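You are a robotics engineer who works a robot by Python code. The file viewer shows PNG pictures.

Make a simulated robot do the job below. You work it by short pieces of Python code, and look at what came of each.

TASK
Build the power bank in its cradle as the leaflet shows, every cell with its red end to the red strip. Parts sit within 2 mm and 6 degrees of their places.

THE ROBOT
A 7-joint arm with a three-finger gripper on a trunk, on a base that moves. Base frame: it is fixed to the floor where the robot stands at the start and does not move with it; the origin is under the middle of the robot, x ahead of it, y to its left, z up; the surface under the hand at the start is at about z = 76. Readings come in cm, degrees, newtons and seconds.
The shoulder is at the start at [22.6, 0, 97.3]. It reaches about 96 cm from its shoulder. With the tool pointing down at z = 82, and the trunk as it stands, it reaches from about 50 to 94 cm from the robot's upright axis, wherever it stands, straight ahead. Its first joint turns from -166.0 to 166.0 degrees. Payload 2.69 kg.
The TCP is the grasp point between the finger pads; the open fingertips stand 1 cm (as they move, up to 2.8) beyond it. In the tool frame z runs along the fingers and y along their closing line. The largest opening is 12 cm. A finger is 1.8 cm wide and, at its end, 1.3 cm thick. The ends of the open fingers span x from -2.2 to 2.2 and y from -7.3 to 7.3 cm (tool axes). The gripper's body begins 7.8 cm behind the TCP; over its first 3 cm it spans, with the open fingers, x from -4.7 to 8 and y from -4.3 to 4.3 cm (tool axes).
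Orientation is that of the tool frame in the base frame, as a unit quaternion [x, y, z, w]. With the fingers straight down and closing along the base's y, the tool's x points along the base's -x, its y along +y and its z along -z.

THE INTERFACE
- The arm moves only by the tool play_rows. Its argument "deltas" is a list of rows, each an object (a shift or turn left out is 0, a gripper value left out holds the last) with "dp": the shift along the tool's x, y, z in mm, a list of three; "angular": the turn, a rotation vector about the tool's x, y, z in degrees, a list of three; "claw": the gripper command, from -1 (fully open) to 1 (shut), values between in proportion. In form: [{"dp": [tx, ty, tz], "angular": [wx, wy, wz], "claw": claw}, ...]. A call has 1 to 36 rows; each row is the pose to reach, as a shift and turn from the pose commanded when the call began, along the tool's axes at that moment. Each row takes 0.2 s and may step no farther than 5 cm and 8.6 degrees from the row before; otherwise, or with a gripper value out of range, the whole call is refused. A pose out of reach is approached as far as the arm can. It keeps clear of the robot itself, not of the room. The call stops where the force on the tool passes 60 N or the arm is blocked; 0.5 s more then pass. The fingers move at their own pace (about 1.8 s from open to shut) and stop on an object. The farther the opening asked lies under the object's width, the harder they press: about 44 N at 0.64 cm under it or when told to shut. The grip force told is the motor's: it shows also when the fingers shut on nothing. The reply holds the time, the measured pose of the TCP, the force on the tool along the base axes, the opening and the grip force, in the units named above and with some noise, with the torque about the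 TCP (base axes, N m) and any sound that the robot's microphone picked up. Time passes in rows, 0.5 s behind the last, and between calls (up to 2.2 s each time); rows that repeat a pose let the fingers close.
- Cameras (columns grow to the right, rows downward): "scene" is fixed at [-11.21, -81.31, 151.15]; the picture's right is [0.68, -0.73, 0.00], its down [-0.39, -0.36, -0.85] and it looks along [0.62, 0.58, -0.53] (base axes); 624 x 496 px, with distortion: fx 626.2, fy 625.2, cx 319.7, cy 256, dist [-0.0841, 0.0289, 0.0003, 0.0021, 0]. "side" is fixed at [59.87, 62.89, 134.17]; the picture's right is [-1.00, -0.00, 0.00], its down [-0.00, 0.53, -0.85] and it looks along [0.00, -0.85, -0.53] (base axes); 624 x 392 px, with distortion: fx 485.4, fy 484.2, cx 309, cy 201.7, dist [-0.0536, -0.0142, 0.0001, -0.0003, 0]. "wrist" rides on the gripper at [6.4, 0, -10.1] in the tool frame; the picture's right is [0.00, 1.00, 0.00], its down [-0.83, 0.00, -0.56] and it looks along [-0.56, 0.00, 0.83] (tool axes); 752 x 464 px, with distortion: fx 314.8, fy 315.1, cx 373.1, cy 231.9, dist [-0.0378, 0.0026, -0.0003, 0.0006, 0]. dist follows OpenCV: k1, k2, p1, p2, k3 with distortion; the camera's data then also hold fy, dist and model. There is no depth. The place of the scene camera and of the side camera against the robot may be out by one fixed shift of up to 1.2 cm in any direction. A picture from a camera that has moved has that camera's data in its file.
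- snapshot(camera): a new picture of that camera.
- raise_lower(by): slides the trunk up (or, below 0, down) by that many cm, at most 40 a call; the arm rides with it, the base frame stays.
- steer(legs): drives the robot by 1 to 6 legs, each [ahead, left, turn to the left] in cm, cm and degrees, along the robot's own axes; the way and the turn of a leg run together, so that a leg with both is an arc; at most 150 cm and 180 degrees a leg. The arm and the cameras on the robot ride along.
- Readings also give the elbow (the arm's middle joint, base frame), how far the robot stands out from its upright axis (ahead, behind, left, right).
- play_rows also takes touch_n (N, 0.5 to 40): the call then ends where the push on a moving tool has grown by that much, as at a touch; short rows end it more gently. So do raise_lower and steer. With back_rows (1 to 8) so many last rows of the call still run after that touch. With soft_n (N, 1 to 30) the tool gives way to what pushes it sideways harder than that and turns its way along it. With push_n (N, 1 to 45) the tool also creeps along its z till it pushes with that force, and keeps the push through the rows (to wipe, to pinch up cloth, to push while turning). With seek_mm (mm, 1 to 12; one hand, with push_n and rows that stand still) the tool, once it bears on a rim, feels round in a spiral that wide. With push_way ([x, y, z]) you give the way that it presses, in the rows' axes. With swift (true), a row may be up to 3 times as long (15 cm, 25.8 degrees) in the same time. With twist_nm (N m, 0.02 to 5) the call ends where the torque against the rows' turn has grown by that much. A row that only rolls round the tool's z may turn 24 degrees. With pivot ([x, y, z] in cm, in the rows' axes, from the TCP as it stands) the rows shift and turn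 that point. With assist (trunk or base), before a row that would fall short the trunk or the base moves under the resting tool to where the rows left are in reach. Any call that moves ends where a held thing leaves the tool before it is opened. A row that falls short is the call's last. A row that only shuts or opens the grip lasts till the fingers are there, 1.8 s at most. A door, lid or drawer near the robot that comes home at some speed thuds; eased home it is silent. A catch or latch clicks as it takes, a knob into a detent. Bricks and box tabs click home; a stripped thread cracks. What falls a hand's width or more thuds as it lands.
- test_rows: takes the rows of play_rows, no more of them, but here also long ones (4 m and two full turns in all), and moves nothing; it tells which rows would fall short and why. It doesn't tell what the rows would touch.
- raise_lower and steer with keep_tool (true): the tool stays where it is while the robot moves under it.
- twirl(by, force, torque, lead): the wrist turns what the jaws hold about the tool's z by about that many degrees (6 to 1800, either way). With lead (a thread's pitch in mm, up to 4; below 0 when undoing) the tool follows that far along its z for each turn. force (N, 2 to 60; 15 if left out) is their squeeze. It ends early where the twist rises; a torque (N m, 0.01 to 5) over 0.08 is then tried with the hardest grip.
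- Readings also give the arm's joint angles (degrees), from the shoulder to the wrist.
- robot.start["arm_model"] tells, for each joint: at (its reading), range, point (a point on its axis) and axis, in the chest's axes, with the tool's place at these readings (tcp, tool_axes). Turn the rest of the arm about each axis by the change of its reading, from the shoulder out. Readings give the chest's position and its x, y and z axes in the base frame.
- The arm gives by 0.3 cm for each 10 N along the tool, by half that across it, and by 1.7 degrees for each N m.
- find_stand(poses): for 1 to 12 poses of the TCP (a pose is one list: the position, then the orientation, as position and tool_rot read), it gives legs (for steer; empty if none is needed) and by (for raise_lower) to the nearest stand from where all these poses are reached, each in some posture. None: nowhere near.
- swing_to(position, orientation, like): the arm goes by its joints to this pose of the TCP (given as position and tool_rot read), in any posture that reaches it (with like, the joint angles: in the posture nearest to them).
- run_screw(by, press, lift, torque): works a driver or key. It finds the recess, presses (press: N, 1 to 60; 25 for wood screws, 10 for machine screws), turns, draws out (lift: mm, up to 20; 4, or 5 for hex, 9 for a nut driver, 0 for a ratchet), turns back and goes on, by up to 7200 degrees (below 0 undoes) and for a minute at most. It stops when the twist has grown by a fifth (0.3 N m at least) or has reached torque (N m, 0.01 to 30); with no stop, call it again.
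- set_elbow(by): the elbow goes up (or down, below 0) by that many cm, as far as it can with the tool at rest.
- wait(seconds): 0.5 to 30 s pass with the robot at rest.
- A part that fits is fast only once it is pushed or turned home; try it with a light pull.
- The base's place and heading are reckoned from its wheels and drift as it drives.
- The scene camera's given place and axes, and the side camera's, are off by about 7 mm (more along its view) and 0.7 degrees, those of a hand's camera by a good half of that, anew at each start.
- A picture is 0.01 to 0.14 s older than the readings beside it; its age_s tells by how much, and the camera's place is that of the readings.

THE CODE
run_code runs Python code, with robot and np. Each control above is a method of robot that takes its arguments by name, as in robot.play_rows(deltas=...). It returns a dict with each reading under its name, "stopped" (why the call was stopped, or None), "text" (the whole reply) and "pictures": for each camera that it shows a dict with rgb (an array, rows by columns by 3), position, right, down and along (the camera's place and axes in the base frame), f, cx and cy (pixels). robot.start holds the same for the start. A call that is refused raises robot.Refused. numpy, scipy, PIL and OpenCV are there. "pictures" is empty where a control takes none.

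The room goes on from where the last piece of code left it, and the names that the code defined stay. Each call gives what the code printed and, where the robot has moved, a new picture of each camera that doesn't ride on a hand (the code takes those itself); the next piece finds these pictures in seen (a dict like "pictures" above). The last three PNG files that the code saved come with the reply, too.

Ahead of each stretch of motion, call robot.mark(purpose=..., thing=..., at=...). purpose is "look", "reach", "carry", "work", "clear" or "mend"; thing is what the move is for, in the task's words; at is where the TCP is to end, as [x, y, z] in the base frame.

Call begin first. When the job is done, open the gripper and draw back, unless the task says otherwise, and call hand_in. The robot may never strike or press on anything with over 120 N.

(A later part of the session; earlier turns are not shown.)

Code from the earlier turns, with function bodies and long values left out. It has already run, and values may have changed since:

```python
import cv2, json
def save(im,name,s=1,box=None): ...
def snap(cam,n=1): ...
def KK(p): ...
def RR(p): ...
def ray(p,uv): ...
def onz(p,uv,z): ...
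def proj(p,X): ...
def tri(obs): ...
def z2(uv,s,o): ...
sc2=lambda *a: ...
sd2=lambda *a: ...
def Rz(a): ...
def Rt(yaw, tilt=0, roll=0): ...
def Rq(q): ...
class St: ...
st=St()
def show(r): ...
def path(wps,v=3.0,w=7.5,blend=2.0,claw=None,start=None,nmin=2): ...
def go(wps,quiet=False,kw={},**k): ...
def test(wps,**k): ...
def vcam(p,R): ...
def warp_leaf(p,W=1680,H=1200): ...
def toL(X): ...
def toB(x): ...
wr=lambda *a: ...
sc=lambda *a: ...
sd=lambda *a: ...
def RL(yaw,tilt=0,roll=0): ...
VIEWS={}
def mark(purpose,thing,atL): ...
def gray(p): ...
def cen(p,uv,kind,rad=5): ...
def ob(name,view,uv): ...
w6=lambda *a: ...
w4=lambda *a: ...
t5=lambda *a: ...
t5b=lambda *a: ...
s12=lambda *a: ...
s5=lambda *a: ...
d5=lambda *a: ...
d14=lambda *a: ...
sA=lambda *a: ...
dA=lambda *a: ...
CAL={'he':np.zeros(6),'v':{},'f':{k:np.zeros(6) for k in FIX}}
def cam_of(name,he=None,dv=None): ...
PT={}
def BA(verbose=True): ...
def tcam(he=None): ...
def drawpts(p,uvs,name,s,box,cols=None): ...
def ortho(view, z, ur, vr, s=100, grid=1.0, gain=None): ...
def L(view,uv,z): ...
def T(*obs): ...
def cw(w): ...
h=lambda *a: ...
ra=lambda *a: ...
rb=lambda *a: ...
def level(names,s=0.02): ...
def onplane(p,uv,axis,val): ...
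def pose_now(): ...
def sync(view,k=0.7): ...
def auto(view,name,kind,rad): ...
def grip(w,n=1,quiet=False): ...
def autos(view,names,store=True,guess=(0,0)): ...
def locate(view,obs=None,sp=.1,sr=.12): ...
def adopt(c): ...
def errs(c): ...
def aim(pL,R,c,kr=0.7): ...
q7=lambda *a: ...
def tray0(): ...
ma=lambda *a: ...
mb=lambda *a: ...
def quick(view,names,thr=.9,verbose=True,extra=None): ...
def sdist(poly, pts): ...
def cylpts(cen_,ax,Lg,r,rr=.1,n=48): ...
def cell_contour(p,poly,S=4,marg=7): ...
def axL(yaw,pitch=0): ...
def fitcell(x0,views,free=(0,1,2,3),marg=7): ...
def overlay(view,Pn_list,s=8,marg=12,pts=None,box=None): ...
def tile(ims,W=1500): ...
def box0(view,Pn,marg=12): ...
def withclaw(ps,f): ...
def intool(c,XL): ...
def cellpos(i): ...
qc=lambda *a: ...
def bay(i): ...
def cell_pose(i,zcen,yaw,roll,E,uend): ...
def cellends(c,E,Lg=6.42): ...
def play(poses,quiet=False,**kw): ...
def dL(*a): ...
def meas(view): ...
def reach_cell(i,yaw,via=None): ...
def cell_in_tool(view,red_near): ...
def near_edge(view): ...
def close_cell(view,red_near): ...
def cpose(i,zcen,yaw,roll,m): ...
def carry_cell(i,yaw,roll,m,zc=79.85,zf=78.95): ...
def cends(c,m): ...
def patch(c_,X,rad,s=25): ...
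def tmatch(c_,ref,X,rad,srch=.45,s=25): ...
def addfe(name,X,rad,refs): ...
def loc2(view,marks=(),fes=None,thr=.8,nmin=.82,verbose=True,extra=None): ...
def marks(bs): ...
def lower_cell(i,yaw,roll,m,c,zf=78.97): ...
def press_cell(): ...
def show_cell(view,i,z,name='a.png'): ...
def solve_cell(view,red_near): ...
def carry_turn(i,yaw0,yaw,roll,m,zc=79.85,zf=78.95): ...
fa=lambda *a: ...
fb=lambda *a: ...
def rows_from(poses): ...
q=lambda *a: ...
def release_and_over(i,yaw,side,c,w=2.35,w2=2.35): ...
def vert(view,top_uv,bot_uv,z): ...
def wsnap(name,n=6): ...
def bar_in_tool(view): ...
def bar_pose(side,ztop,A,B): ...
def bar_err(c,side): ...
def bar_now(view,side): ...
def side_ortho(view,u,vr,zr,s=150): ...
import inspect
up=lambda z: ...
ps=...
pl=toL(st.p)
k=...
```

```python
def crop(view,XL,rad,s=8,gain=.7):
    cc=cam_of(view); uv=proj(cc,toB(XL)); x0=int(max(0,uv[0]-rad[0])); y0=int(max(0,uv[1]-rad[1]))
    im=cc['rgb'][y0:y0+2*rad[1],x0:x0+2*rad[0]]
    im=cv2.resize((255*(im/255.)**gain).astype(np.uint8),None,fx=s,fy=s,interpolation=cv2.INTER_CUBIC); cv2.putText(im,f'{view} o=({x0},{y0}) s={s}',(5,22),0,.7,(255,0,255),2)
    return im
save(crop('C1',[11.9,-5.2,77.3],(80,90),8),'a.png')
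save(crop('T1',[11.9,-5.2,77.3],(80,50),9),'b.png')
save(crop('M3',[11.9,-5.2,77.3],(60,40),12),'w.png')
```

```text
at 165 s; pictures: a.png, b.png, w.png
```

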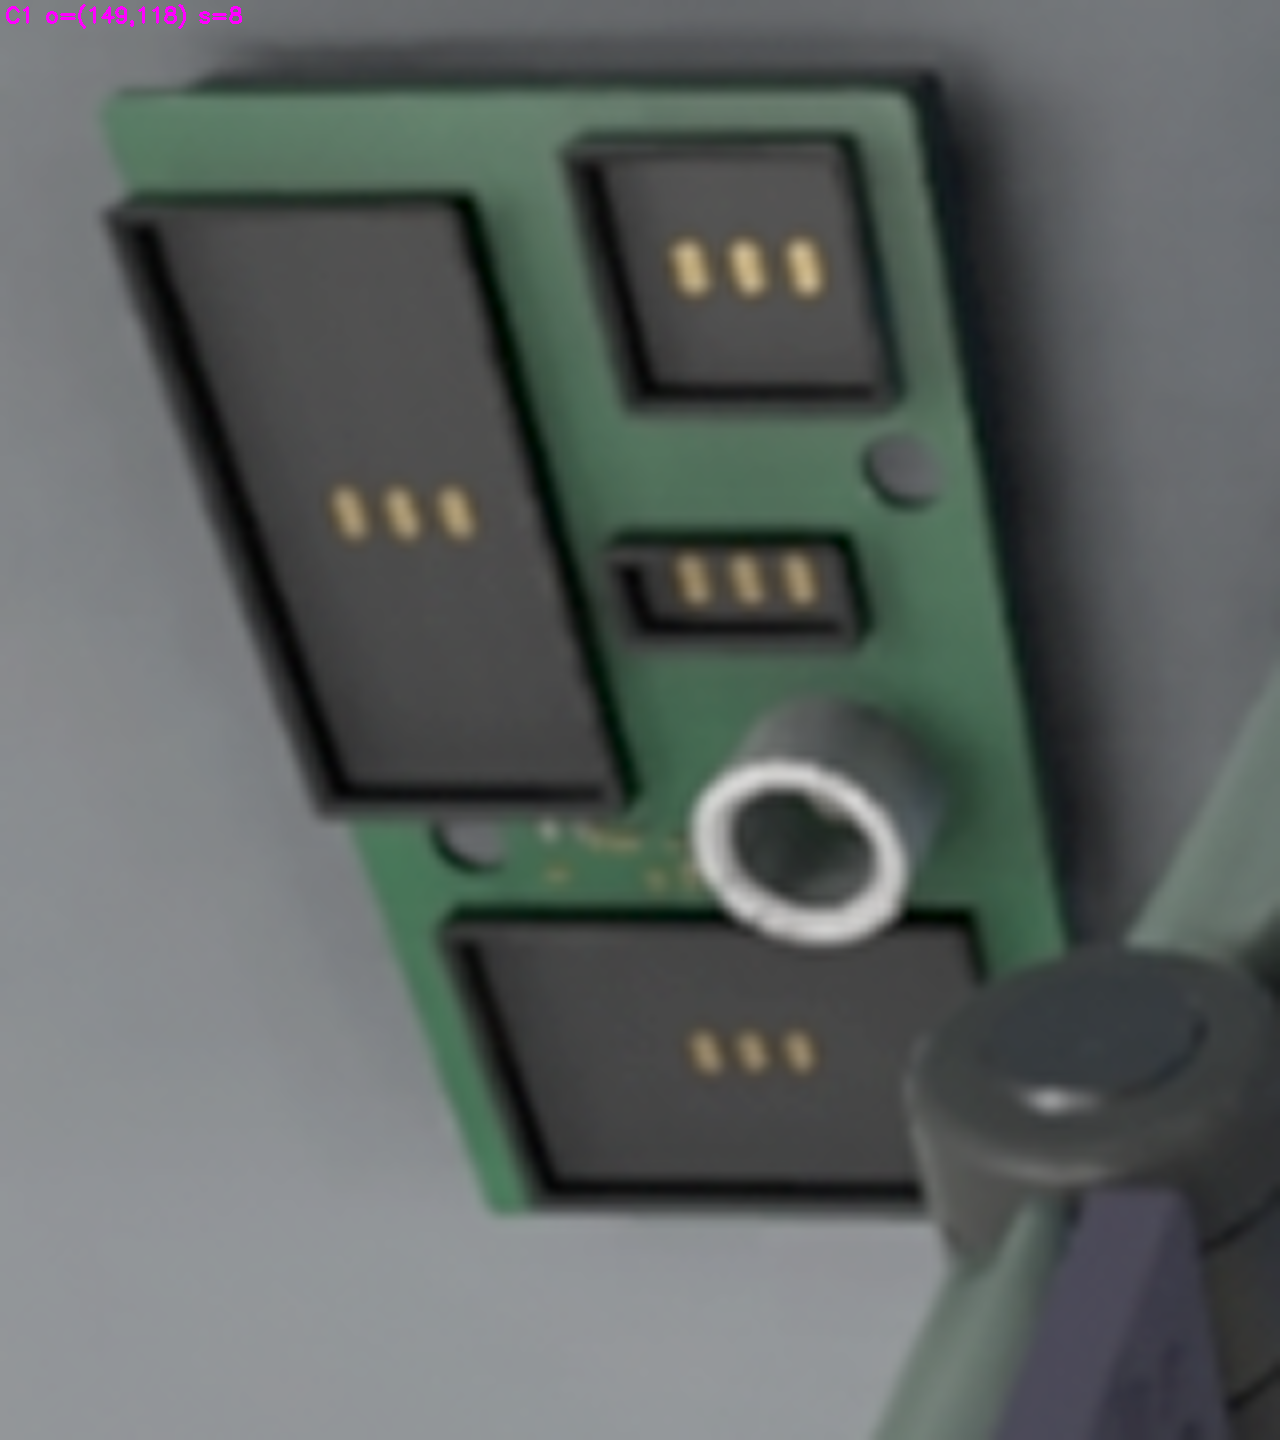

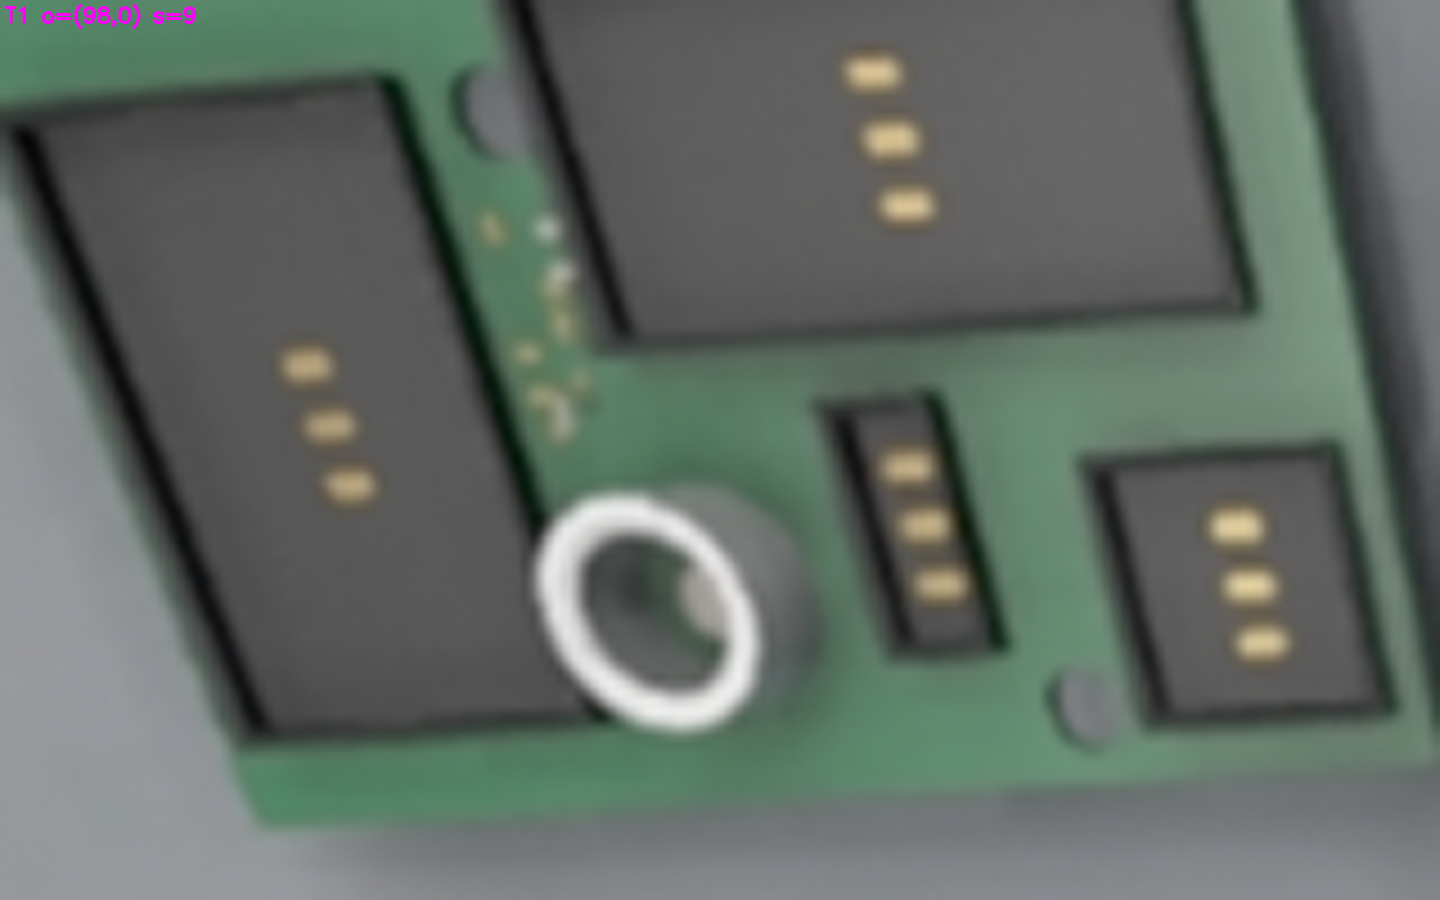

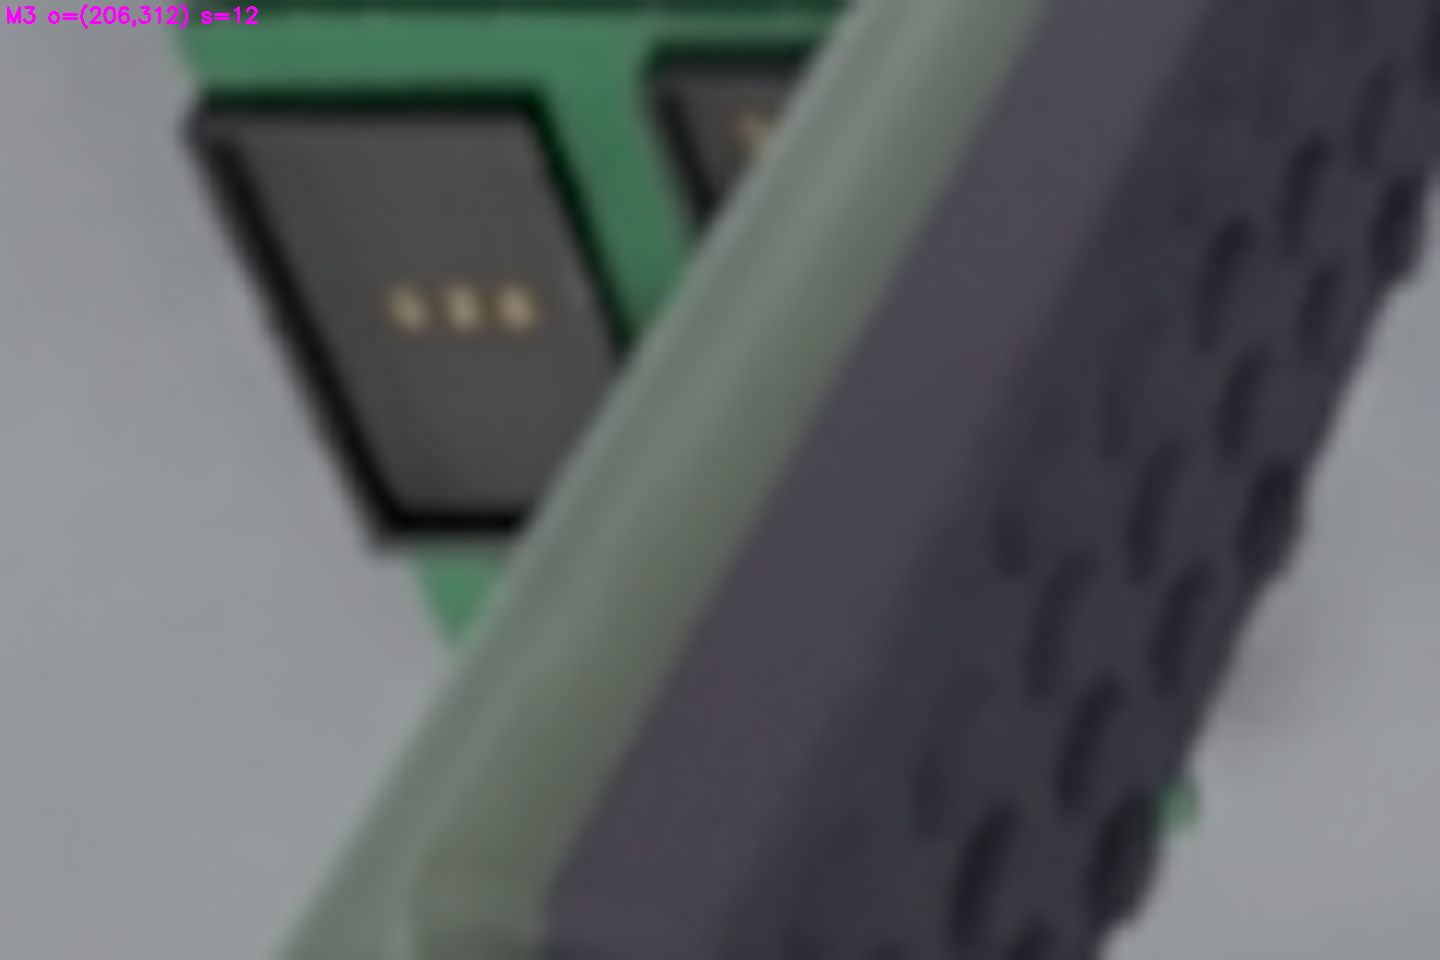

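```python
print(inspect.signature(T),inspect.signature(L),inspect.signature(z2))
c1=lambda x,y:('C1',z2((x,y),8,(149,118))); t1=lambda x,y:('T1',z2((x,y),9,(98,0))); m3=lambda x,y:('M3',z2((x,y),12,(206,312)))
for n,o in dict(board_nearL=(c1(910,88),t1(1440,757)),usb_farL=(c1(620,820),t1(590,352)),usb_nearL=(c1(455,207),t1(1237,318)),
  led_farR=(c1(628,412),t1(1077,462)),led_nearR=(c1(558,155),t1(1325,450)),led_farL=(c1(890,408),t1(1143,730)),led_nearL=(c1(838,152),t1(1382,718)),
  fuse_farR=(c1(628,650),t1(812,405)),fuse_nearR=(c1(598,553),t1(922,398)),fuse_farL=(c1(858,648),t1(885,660)),fuse_nearL=(c1(835,550),t1(992,655)),
  disp_nearR=(c1(435,932),t1(375,85)),disp_farR=(c1(533,1215),t1(-5,118)),tube=(c1(800,852),t1(648,612)),h1=(c1(903,468),t1(1083,708)),h2=(c1(470,835),t1(497,110)),
  usb_nearR=(c1(100,210),m3(183,125)),usb_farR=(c1(318,822),m3(370,552))).items():
    print(n,end=' '); print(T(*o))
for k in PT: print(k,toL(PT[k]).round(2),end='; ')
```

```text
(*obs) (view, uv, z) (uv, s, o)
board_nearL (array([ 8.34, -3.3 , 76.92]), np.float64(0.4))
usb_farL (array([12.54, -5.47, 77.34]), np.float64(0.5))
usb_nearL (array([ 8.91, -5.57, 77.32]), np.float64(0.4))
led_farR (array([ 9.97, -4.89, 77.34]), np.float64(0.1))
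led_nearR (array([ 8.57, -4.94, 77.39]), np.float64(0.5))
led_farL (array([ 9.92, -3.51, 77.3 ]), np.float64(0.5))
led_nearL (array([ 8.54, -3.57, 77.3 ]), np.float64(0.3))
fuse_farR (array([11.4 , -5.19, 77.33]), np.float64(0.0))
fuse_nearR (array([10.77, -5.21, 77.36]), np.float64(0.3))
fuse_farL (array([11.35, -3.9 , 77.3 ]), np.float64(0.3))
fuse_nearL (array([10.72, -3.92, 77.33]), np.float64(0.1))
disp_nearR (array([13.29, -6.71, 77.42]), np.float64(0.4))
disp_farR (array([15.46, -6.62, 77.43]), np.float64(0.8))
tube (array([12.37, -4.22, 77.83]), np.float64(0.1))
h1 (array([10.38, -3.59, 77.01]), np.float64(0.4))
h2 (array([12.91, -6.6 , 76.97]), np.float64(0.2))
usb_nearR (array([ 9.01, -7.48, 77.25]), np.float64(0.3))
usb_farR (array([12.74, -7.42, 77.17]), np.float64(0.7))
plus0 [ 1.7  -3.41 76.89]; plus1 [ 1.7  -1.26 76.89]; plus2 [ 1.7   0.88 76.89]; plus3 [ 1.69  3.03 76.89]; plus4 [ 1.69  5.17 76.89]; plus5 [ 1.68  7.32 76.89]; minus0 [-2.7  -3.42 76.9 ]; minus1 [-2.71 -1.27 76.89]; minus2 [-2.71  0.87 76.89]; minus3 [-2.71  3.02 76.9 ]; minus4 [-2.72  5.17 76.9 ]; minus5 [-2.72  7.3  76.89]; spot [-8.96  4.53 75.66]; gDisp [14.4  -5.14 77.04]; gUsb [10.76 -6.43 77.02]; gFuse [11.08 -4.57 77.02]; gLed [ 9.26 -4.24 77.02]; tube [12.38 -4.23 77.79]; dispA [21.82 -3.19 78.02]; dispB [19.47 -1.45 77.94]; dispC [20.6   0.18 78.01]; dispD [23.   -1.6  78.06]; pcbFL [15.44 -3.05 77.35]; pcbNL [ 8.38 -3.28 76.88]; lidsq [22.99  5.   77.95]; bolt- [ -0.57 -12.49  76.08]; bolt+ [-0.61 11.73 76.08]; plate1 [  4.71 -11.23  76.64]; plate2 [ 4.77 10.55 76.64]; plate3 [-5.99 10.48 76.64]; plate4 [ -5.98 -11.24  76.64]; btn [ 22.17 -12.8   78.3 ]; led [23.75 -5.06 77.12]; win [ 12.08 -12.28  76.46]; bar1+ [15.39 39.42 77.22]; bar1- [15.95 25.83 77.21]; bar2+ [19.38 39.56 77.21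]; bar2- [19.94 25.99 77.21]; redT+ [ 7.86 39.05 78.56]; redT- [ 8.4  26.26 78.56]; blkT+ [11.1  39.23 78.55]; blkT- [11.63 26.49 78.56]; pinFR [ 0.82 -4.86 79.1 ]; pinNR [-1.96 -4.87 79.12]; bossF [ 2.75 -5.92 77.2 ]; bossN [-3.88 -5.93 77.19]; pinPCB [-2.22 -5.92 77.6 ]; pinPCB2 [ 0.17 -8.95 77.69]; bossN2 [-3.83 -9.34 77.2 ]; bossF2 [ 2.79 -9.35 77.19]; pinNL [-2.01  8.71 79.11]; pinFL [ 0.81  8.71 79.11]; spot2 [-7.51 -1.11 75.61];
at 165 s; pictures: none, as the robot has not moved
```

```python
for k in VIEWS:
    cc=cam_of(k); X=toB([-.57,-7.5,77.5]); uv=proj(cc,X); d=np.linalg.norm(X-cc['position'])
    if 60<uv[0]<700 and 30<uv[1]<330 and k in CAL['v']: print(k,toL(cc['position']).round(1),uv.round(),round(d,1),end=' | ')
save(ortho('T1',78.85,(-5.5,4.5),(-10.5,-3.5),s=130,grid=1,gain=.8),'a.png')
save(ortho('I6',78.85,(-5.5,4.5),(-10.5,-3.5),s=130,grid=1,gain=.8),'b.png')
save(ortho('C1',76.95,(7.8,16.2),(-8.2,-2.4),s=150,grid=1,gain=.8),'w.png')
```

```text
W0 [ -6.6  -3.5 108.6] [314.  83.] 31.9 | M1 [-7.5  1.9 91.6] [185. 189.] 18.3 | M2 [-8.5  1.8 90.1] [178. 222.] 17.6 | M3 [-6.3  1.9 90.1] [162. 180.] 16.7 | C3 [-7.4  0.5 91.8] [315. 173.] 17.8 | C4 [-7.3  0.4 90.9] [310. 176.] 16.9 | C5 [-7.4  0.4 90.9] [309. 179.] 17.0 | C6 [-7.3  0.4 91.1] [309. 177.] 17.1 | C7 [-7.5 -1.7 91.9] [260. 183.] 17.0 | E3 [-7.5  1.9 91.9] [277. 171.] 18.6 | E4 [-7.4  2.  91.2] [271. 175.] 18.0 | E5 [-7.4  0.4 93.1] [226. 175.] 18.8 | E6 [-7.5  0.4 91.8] [218. 184.] 17.8 | F3 [ 6.5  4.1 91.9] [505. 170.] 19.8 | F4 [ 6.4  4.2 91.1] [513. 176.] 19.3 | F4b [ 6.3  4.3 91. ] [515. 175.] 19.2 | F5 [ 6.3  2.7 93.2] [562. 178.] 19.9 | F6 [ 6.2  2.7 91.9] [573. 189.] 18.9 | G3 [-7.6  6.2 91.9] [212. 164.] 21.1 | G4 [-7.4  6.2 91.1] [201. 166.] 20.4 | G5 [-7.4  4.8 93.1] [150. 174.]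 21.0 | G6 [-7.5  4.8 91.9] [138. 184.] 20.1 | H5 [ 6.2  6.  93.1] [621. 180.] 21.7 | H6 [ 6.3  6.  91.9] [638. 191.] 20.9 | I3 [ 6.4  5.3 92.7] [610. 184.] 21.1 | I4 [ 6.4  5.1 92. ] [620. 190.] 20.4 | I5 [ 6.3  5.2 93. ] [611. 181.] 21.2 | I6 [ 6.2  5.2 91.7] [625. 192.] 20.2 |
at 165 s; pictures: a.png, b.png, w.png
```

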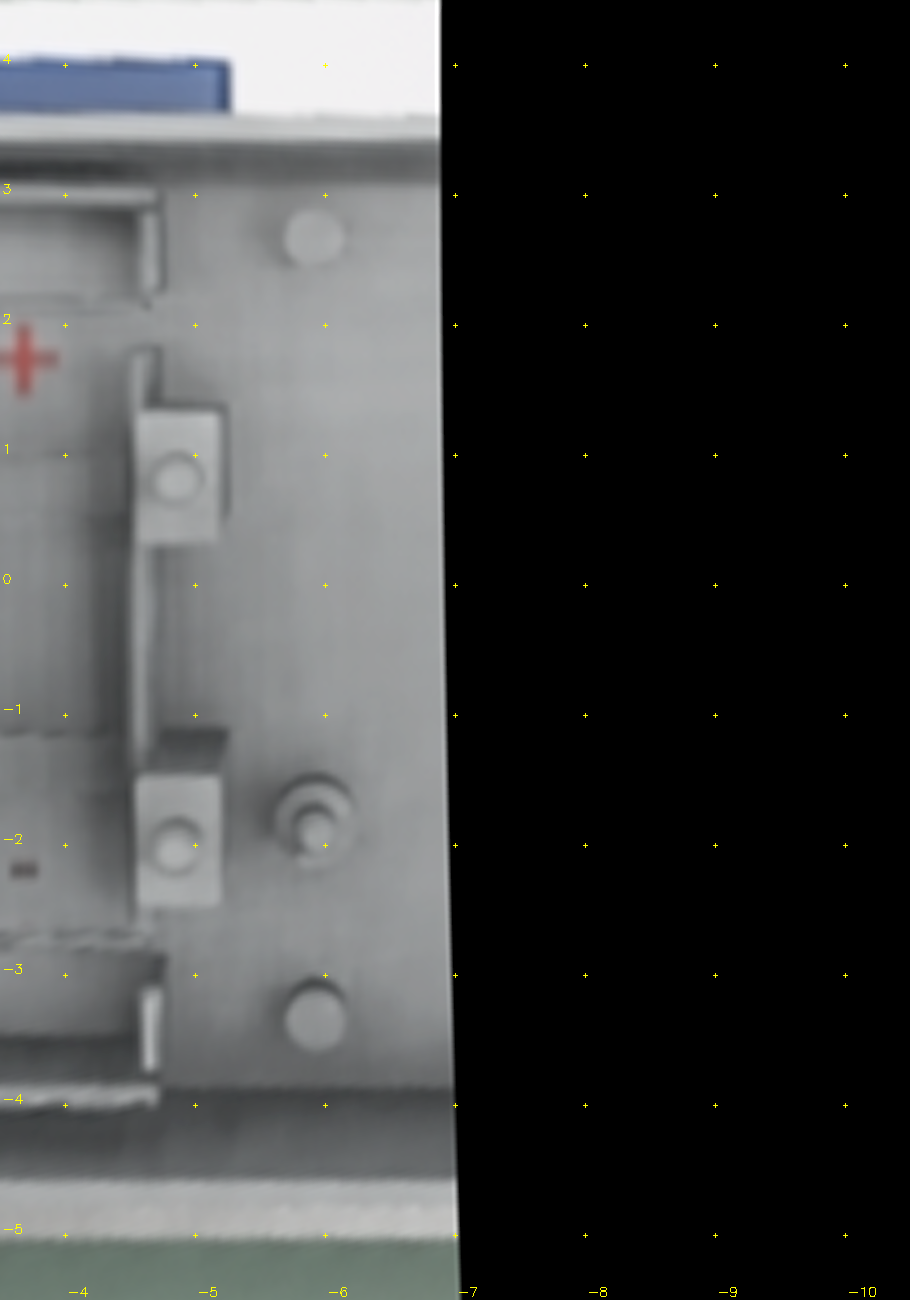

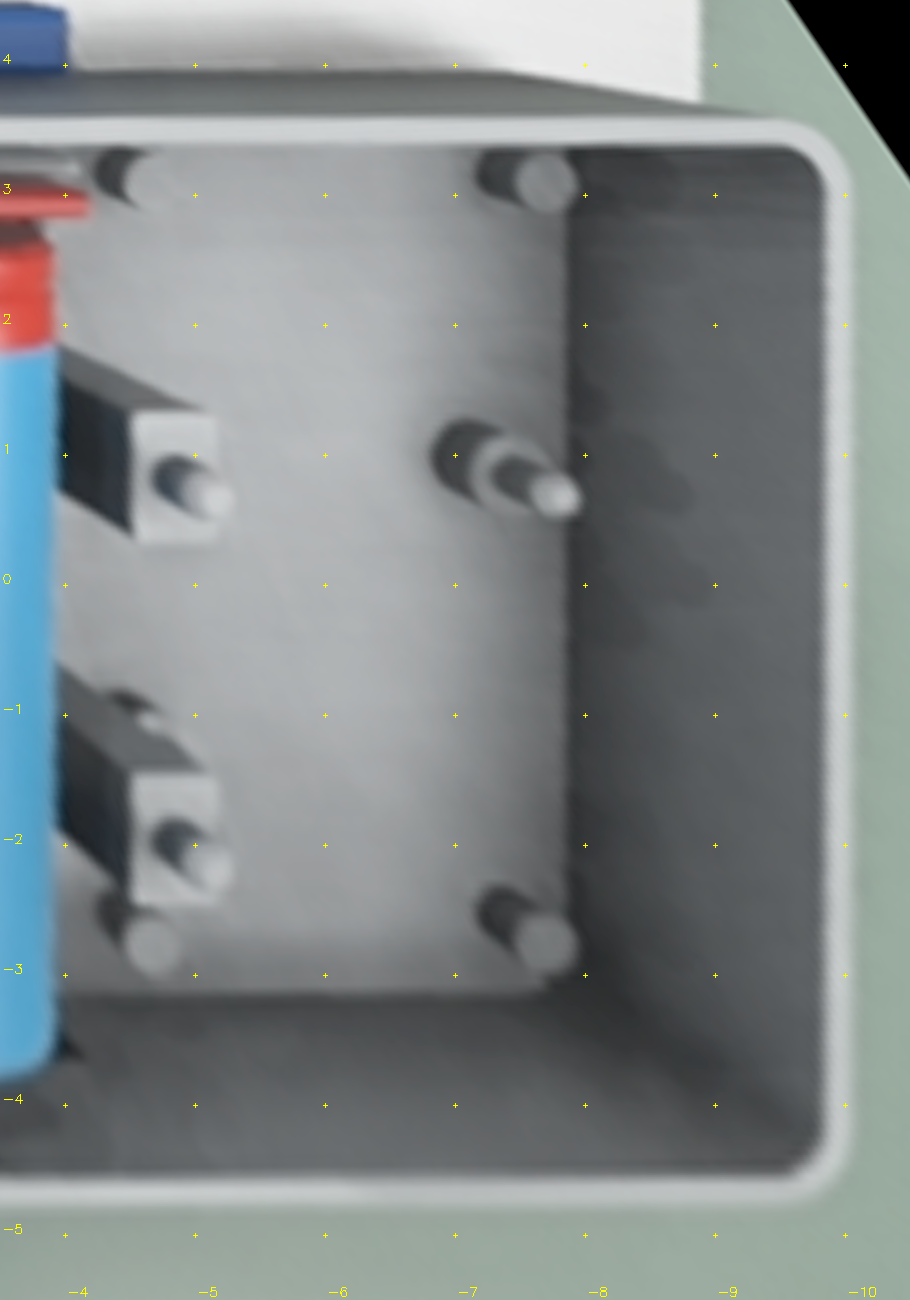

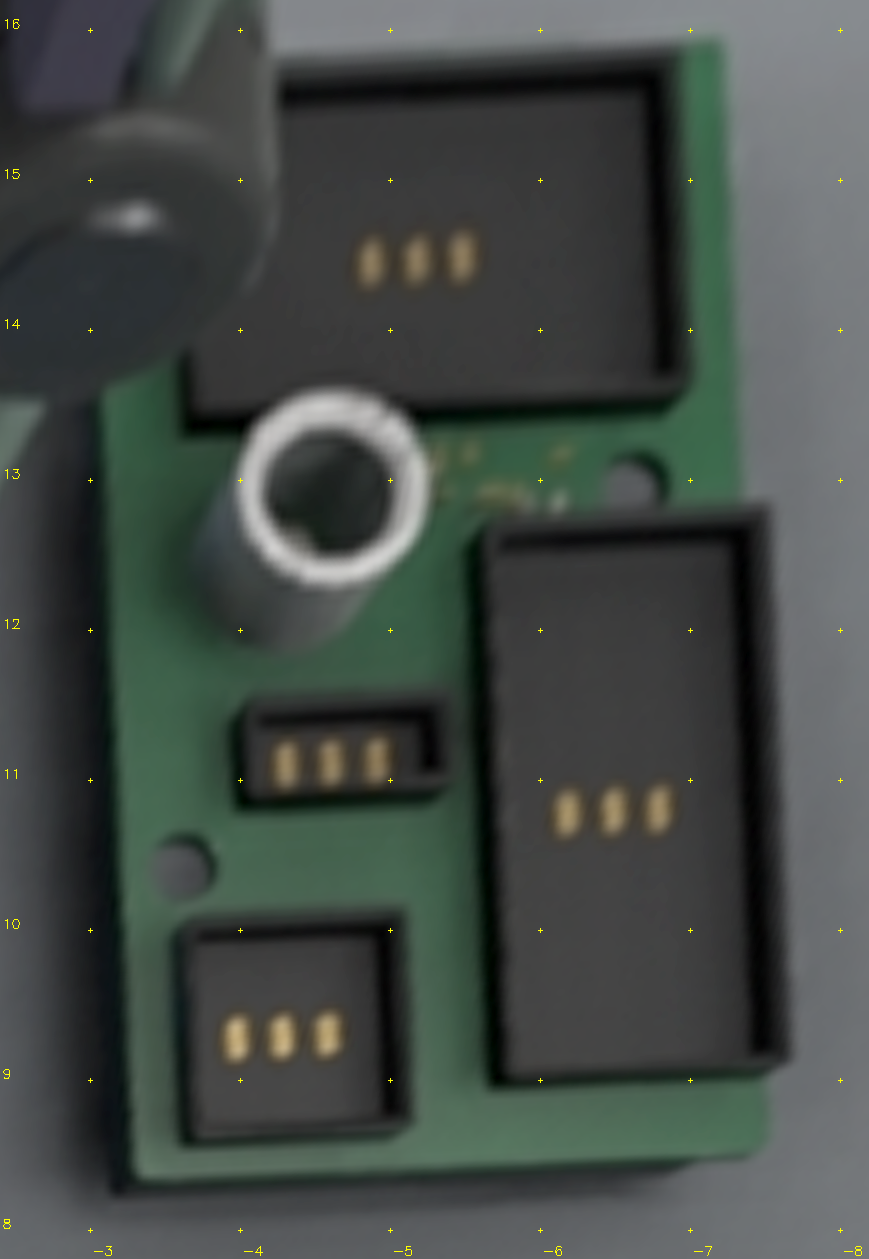

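```python
print({k:V.get('w') for k,V in VIEWS.items()})
print(CAL['he']); tc=tcam(); print({k:np.round(v,3) for k,v in tc.items() if k in('position','right','down','along')})
def fcrop(k,box=(300,140,470,330),s=6):
    im=VIEWS[k]['rgb'][box[1]:box[3],box[0]:box[2]]
    im=cv2.resize((255*(im/255.)**.6).astype(np.uint8),None,fx=s,fy=s,interpolation=cv2.INTER_CUBIC); cv2.putText(im,f"{k} w={VIEWS[k]['w']} o={box[:2]} s={s}",(5,22),0,.7,(255,0,255),2); return im
save(VIEWS['W0']['rgb'],'a.png',2)
save(fcrop('J1',s=8),'b.png')
save(fcrop('T1',s=8),'w.png')
```

```text
{'W0': None, 'L1': None, 'T1': 11.97, 'T1b': 11.97, 'R1': 2.18, 'R2': 1.37, 'R3': 0.24, 'R4': 0.24, 'R5': 0.24, 'R6': 0.24, 'R7': 0.74, 'B1': 1.46, 'B1b': 1.46, 'B2': 1.16, 'B3': 0.24, 'B4': 0.24, 'B5': 0.24, 'B6': 0.24, 'B7': 0.79, 'M1': 0.79, 'M2': 0.79, 'M3': 0.79, 'C1': 3.0, 'C2': 1.83, 'C3': 1.83, 'C4': 1.83, 'C5': 1.83, 'C6': 2.34, 'C7': 2.34, 'E1': 3.01, 'E2': 1.85, 'E3': 1.85, 'E4': 1.85, 'E5': 2.31, 'E6': 2.4, 'F1': 2.98, 'F2': 1.82, 'F3': 1.82, 'F4': 1.82, 'F4b': 1.82, 'F5': 2.32, 'F6': 2.32, 'G1': 3.03, 'G2': 1.84, 'G3': 1.84, 'G4': 1.84, 'G5': 2.31, 'G6': 2.31, 'H1': 3.01, 'H2': 1.82, 'H3': 1.82, 'H4': 1.82, 'H5': 1.44, 'H6': 1.44, 'I1': 3.04, 'I2': 1.84, 'I3': 1.84, 'I4': 1.84, 'I5': 0.47, 'I6': 0.0, 'J1': 2.49, 'J2': 1.97, 'J3': 1.21, 'J4': 1.21, 'J5': 1.21, 'J6': 1.21, 'J7': 1.84, 'J8': 0.71, 'K1': 2.19, 'K2': 1.21, 'K3': 1.21, 'K4': 1.21, 'K5': 1.21, 'K6': 1.21, 'K7': 0.73, 'K8': 0.69, 'K9': 0.67, 'K10': 0.67, 'K11': 0.67, 'K12': 0.67, 'K13': 0.72, 'K14': 0.72, 'K15': 0.72, 'K16': 0.72, 'K17': 0.72, 'K18': 0.72}
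[ 0.57  -0.045  0.243  0.379  0.017 -0.299]
{'position': array([  6.82 ,  -0.065, -10.047]), 'right': array([0.009, 1.   , 0.006]), 'down': array([-0.831,  0.011, -0.556]), 'along': array([-0.556,  0.   ,  0.831])}
at 165 s; pictures: a.png, b.png, w.png
```

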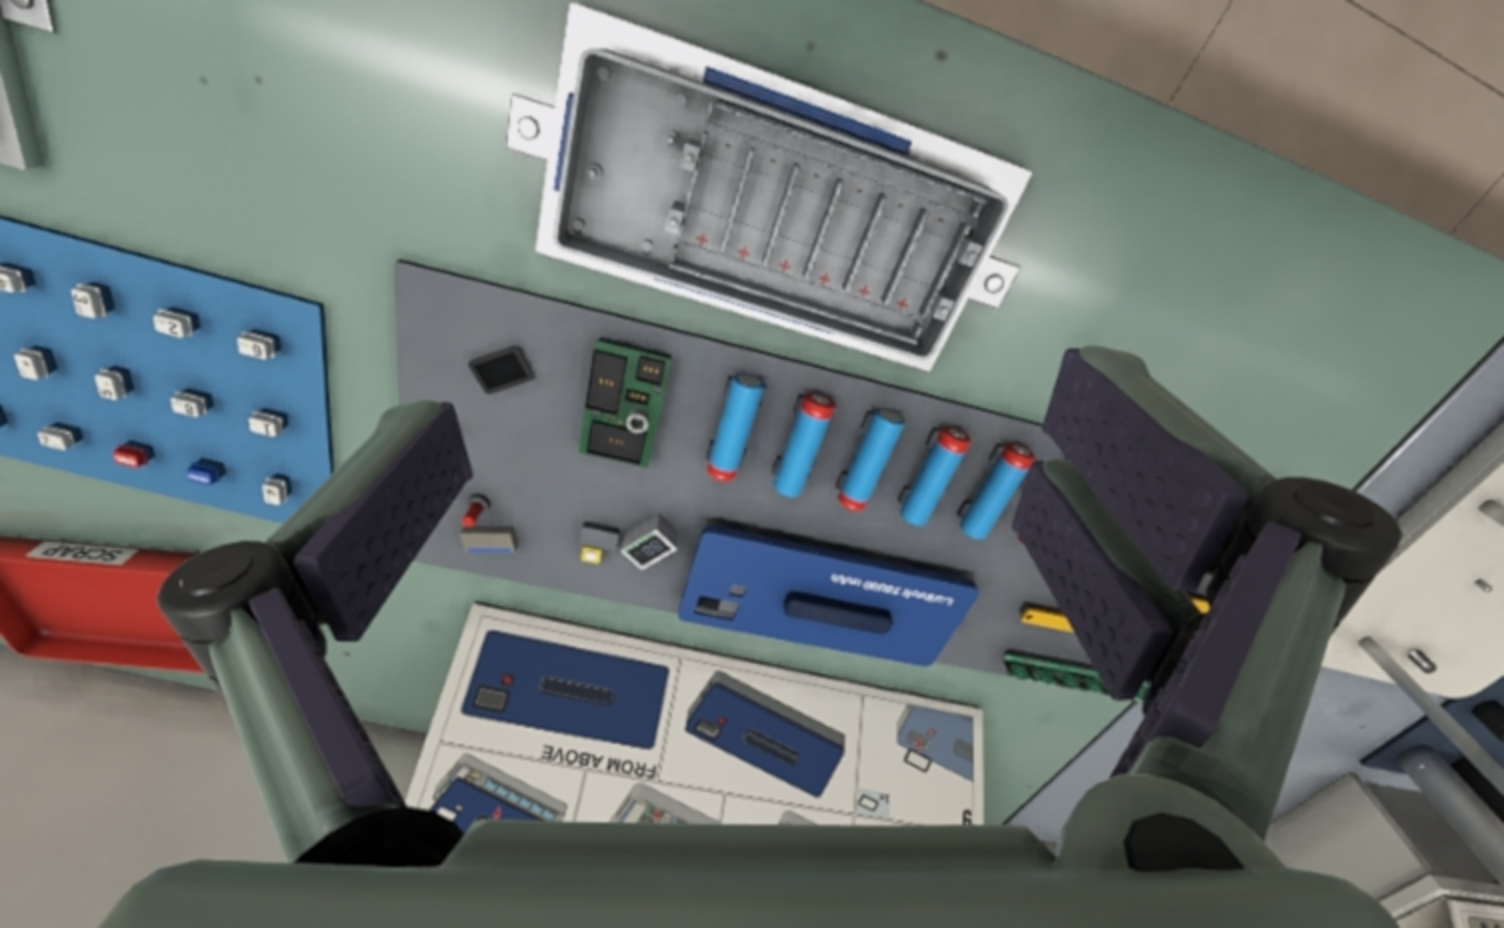

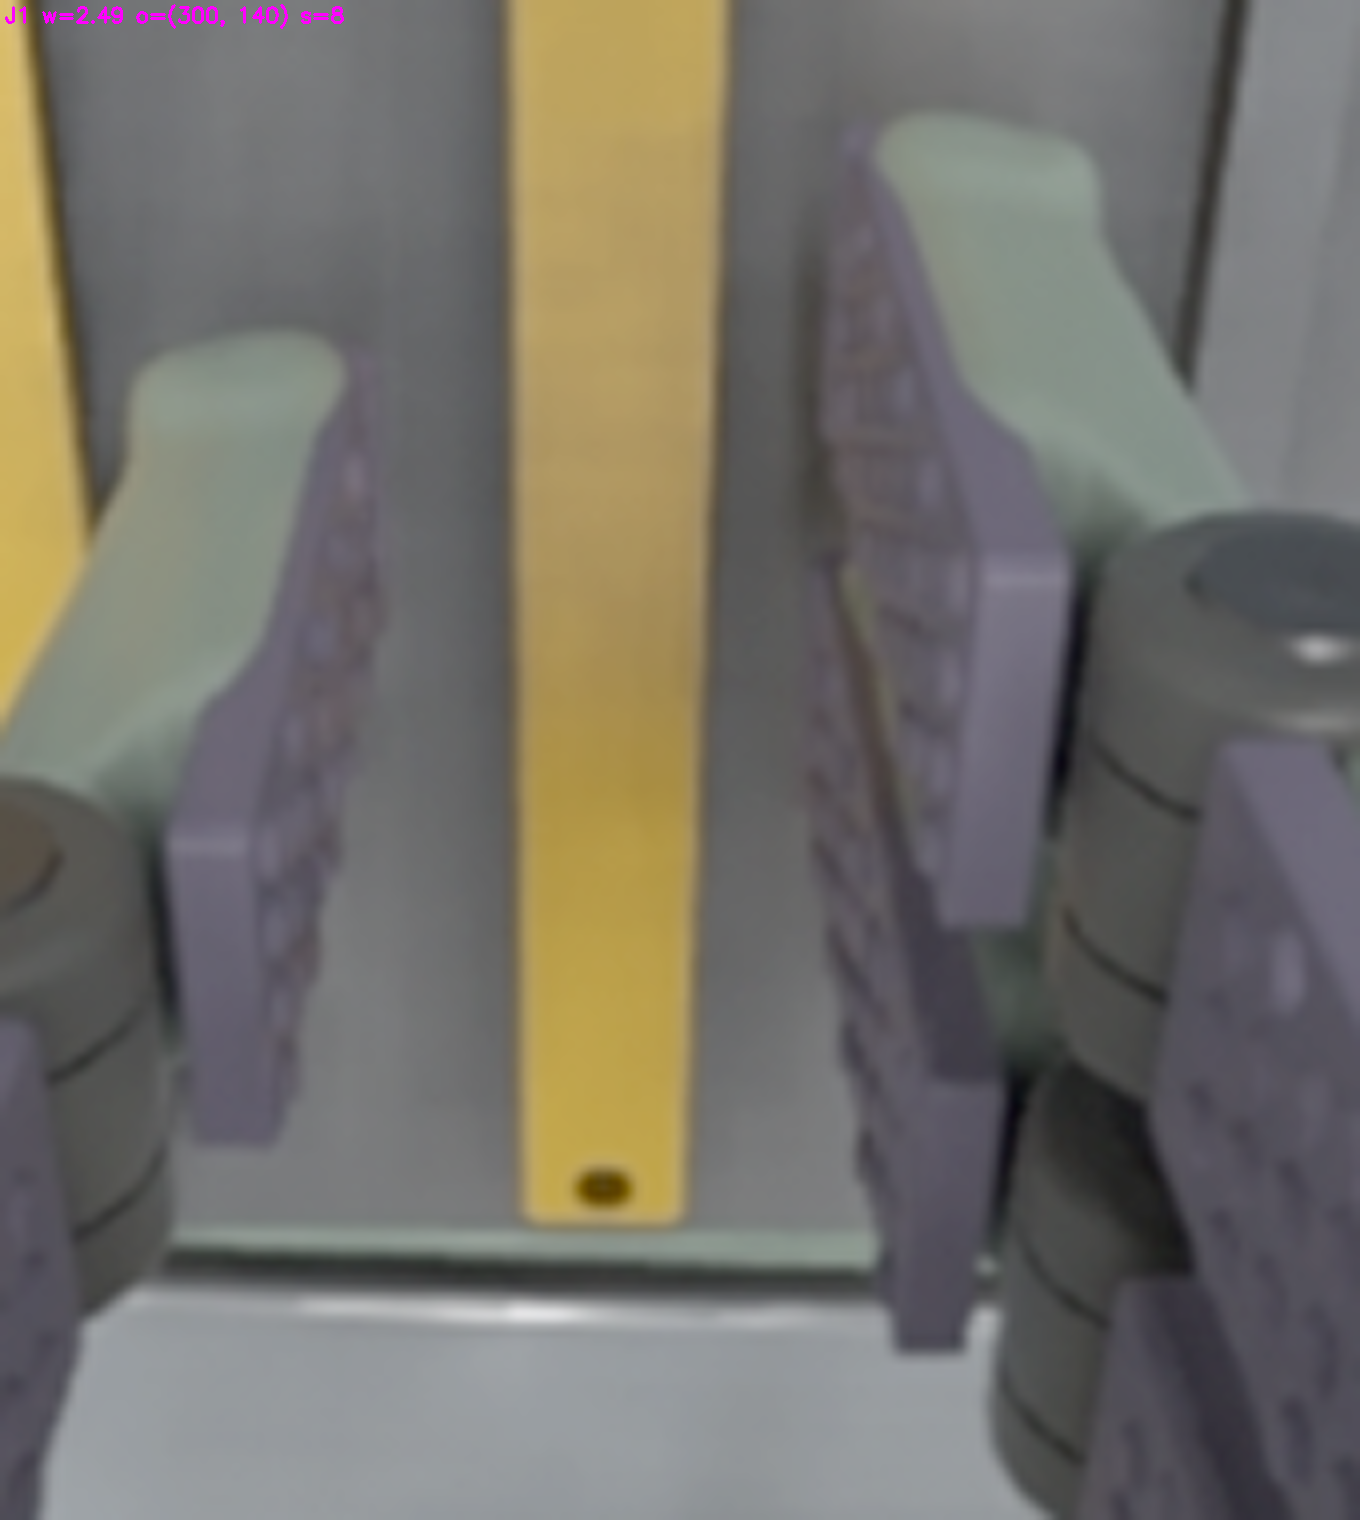

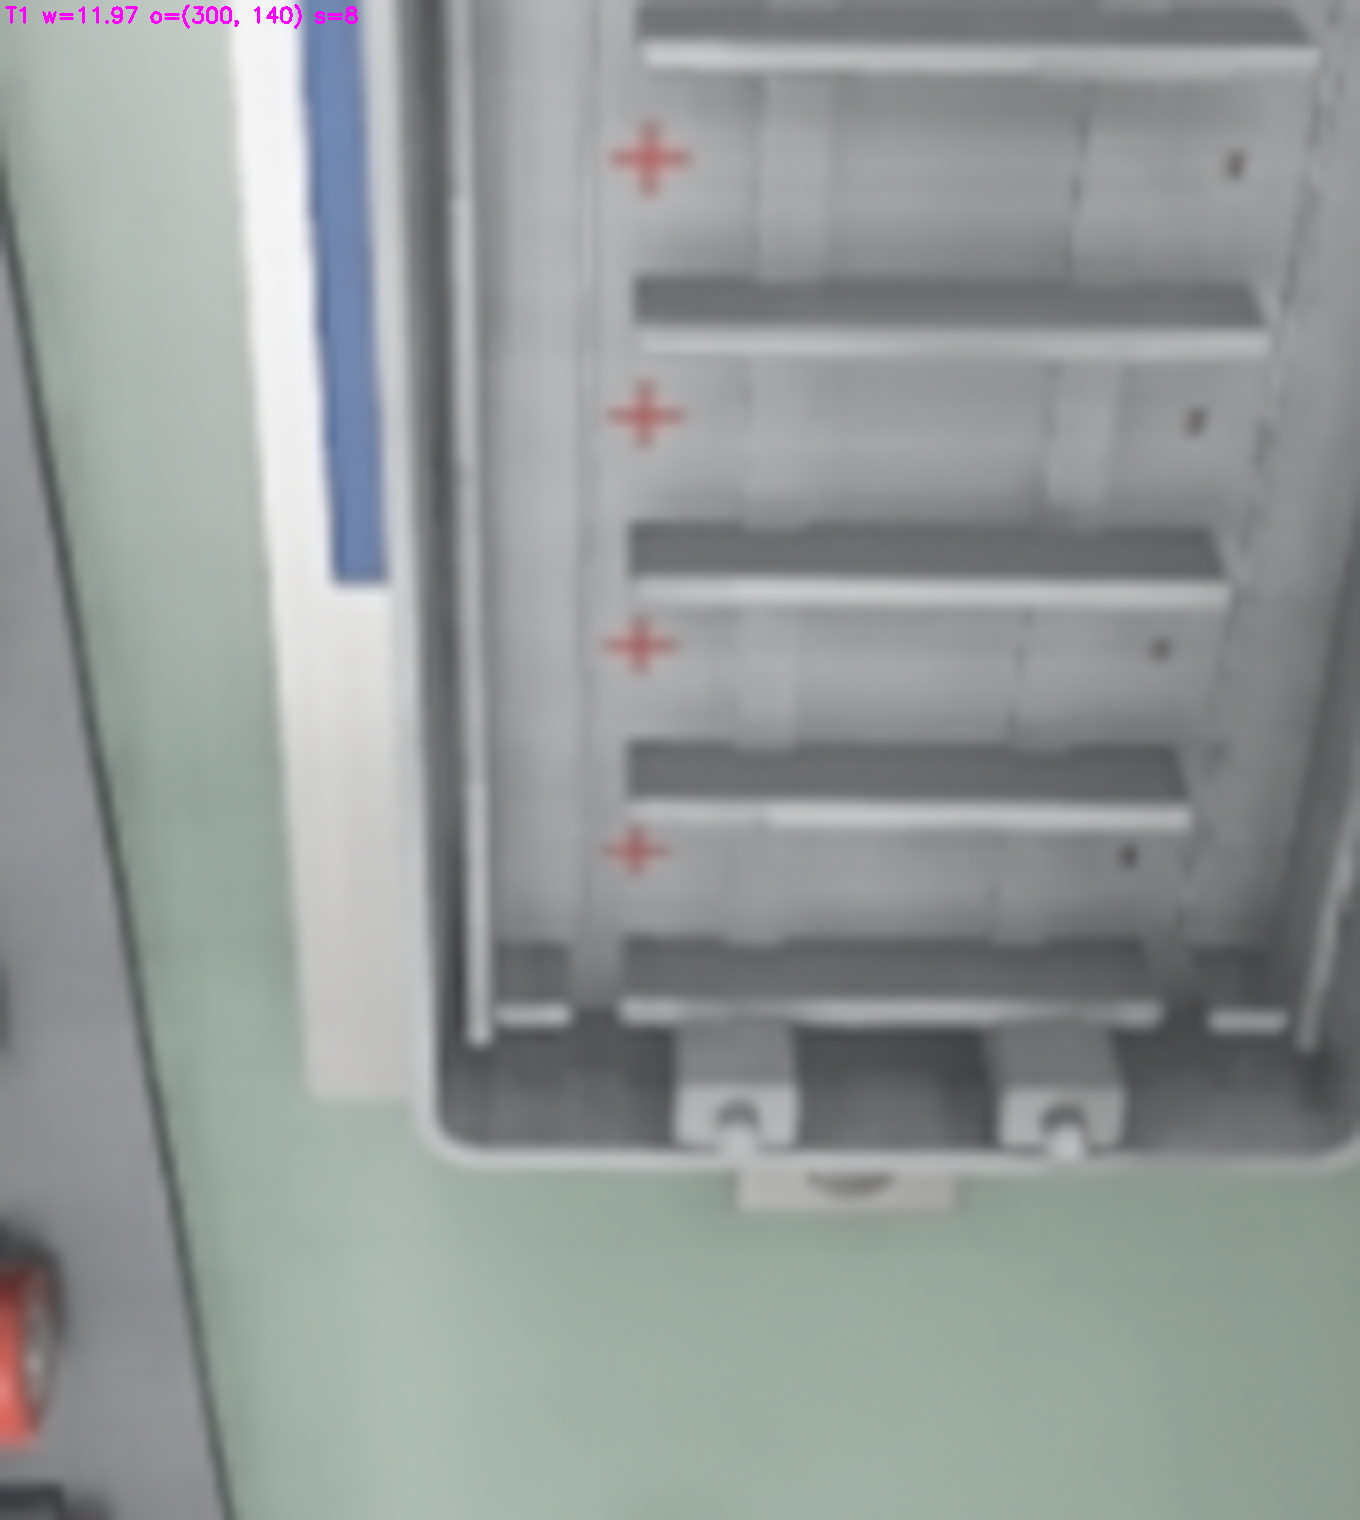

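```python
tc=tcam()
for n,uv,y in (('th+',(453,404),-1),('th-',(471,472),-1),('A+',(1066,350),1),('A-',(1043,424),1),('B+',(1033,463),1),('B-',(1013,526),1)):
    print(n,onplane(tc,z2(uv,2,(0,0)),1,y*5.985).round(2))
for n,uv,x in (('th+',(372,352),.9),('th-',(385,625),-.9),('A+',(845,128),2.2),('A-',(822,435),.4),('B+',(818,560),-.4),('B-',(805,790),-2.2)):
    p=z2(uv,8,(300,140)); print(n,onplane(tc,p,0,x).round(2),onplane(tc,p,2,2.75).round(2),onplane(tc,p,2,3.1).round(2))
save(VIEWS['T1']['rgb'][165:270,185:250],'a.png',12); save(VIEWS['T1']['rgb'][165:290,495:590],'b.png',10)
```

```text
th+ [ 0.79 -5.98  1.02]
th- [-0.84 -5.98  0.97]
A+ [2.08 5.98 1.05]
A- [0.45 5.98 1.06]
B+ [-0.45  5.98  0.98]
B- [-2.17  5.98  0.99]
th+ [ 0.9  -1.27  2.58] [ 0.82 -1.29  2.75] [ 0.66 -1.32  3.1 ]
th- [-0.9  -1.27  2.67] [-0.95 -1.28  2.75] [-1.16 -1.31  3.1 ]
A+ [2.2  1.24 2.58] [2.14 1.25 2.75] [2.01 1.29 3.1 ]
A- [0.4  1.23 2.63] [0.34 1.24 2.75] [0.16 1.28 3.1 ]
B+ [-0.4   1.25  2.62] [-0.48  1.27  2.75] [-0.67  1.3   3.1 ]
B- [-2.2   1.3   2.88] [-2.11  1.28  2.75] [-2.36  1.32  3.1 ]
at 165 s; pictures: a.png, b.png
```

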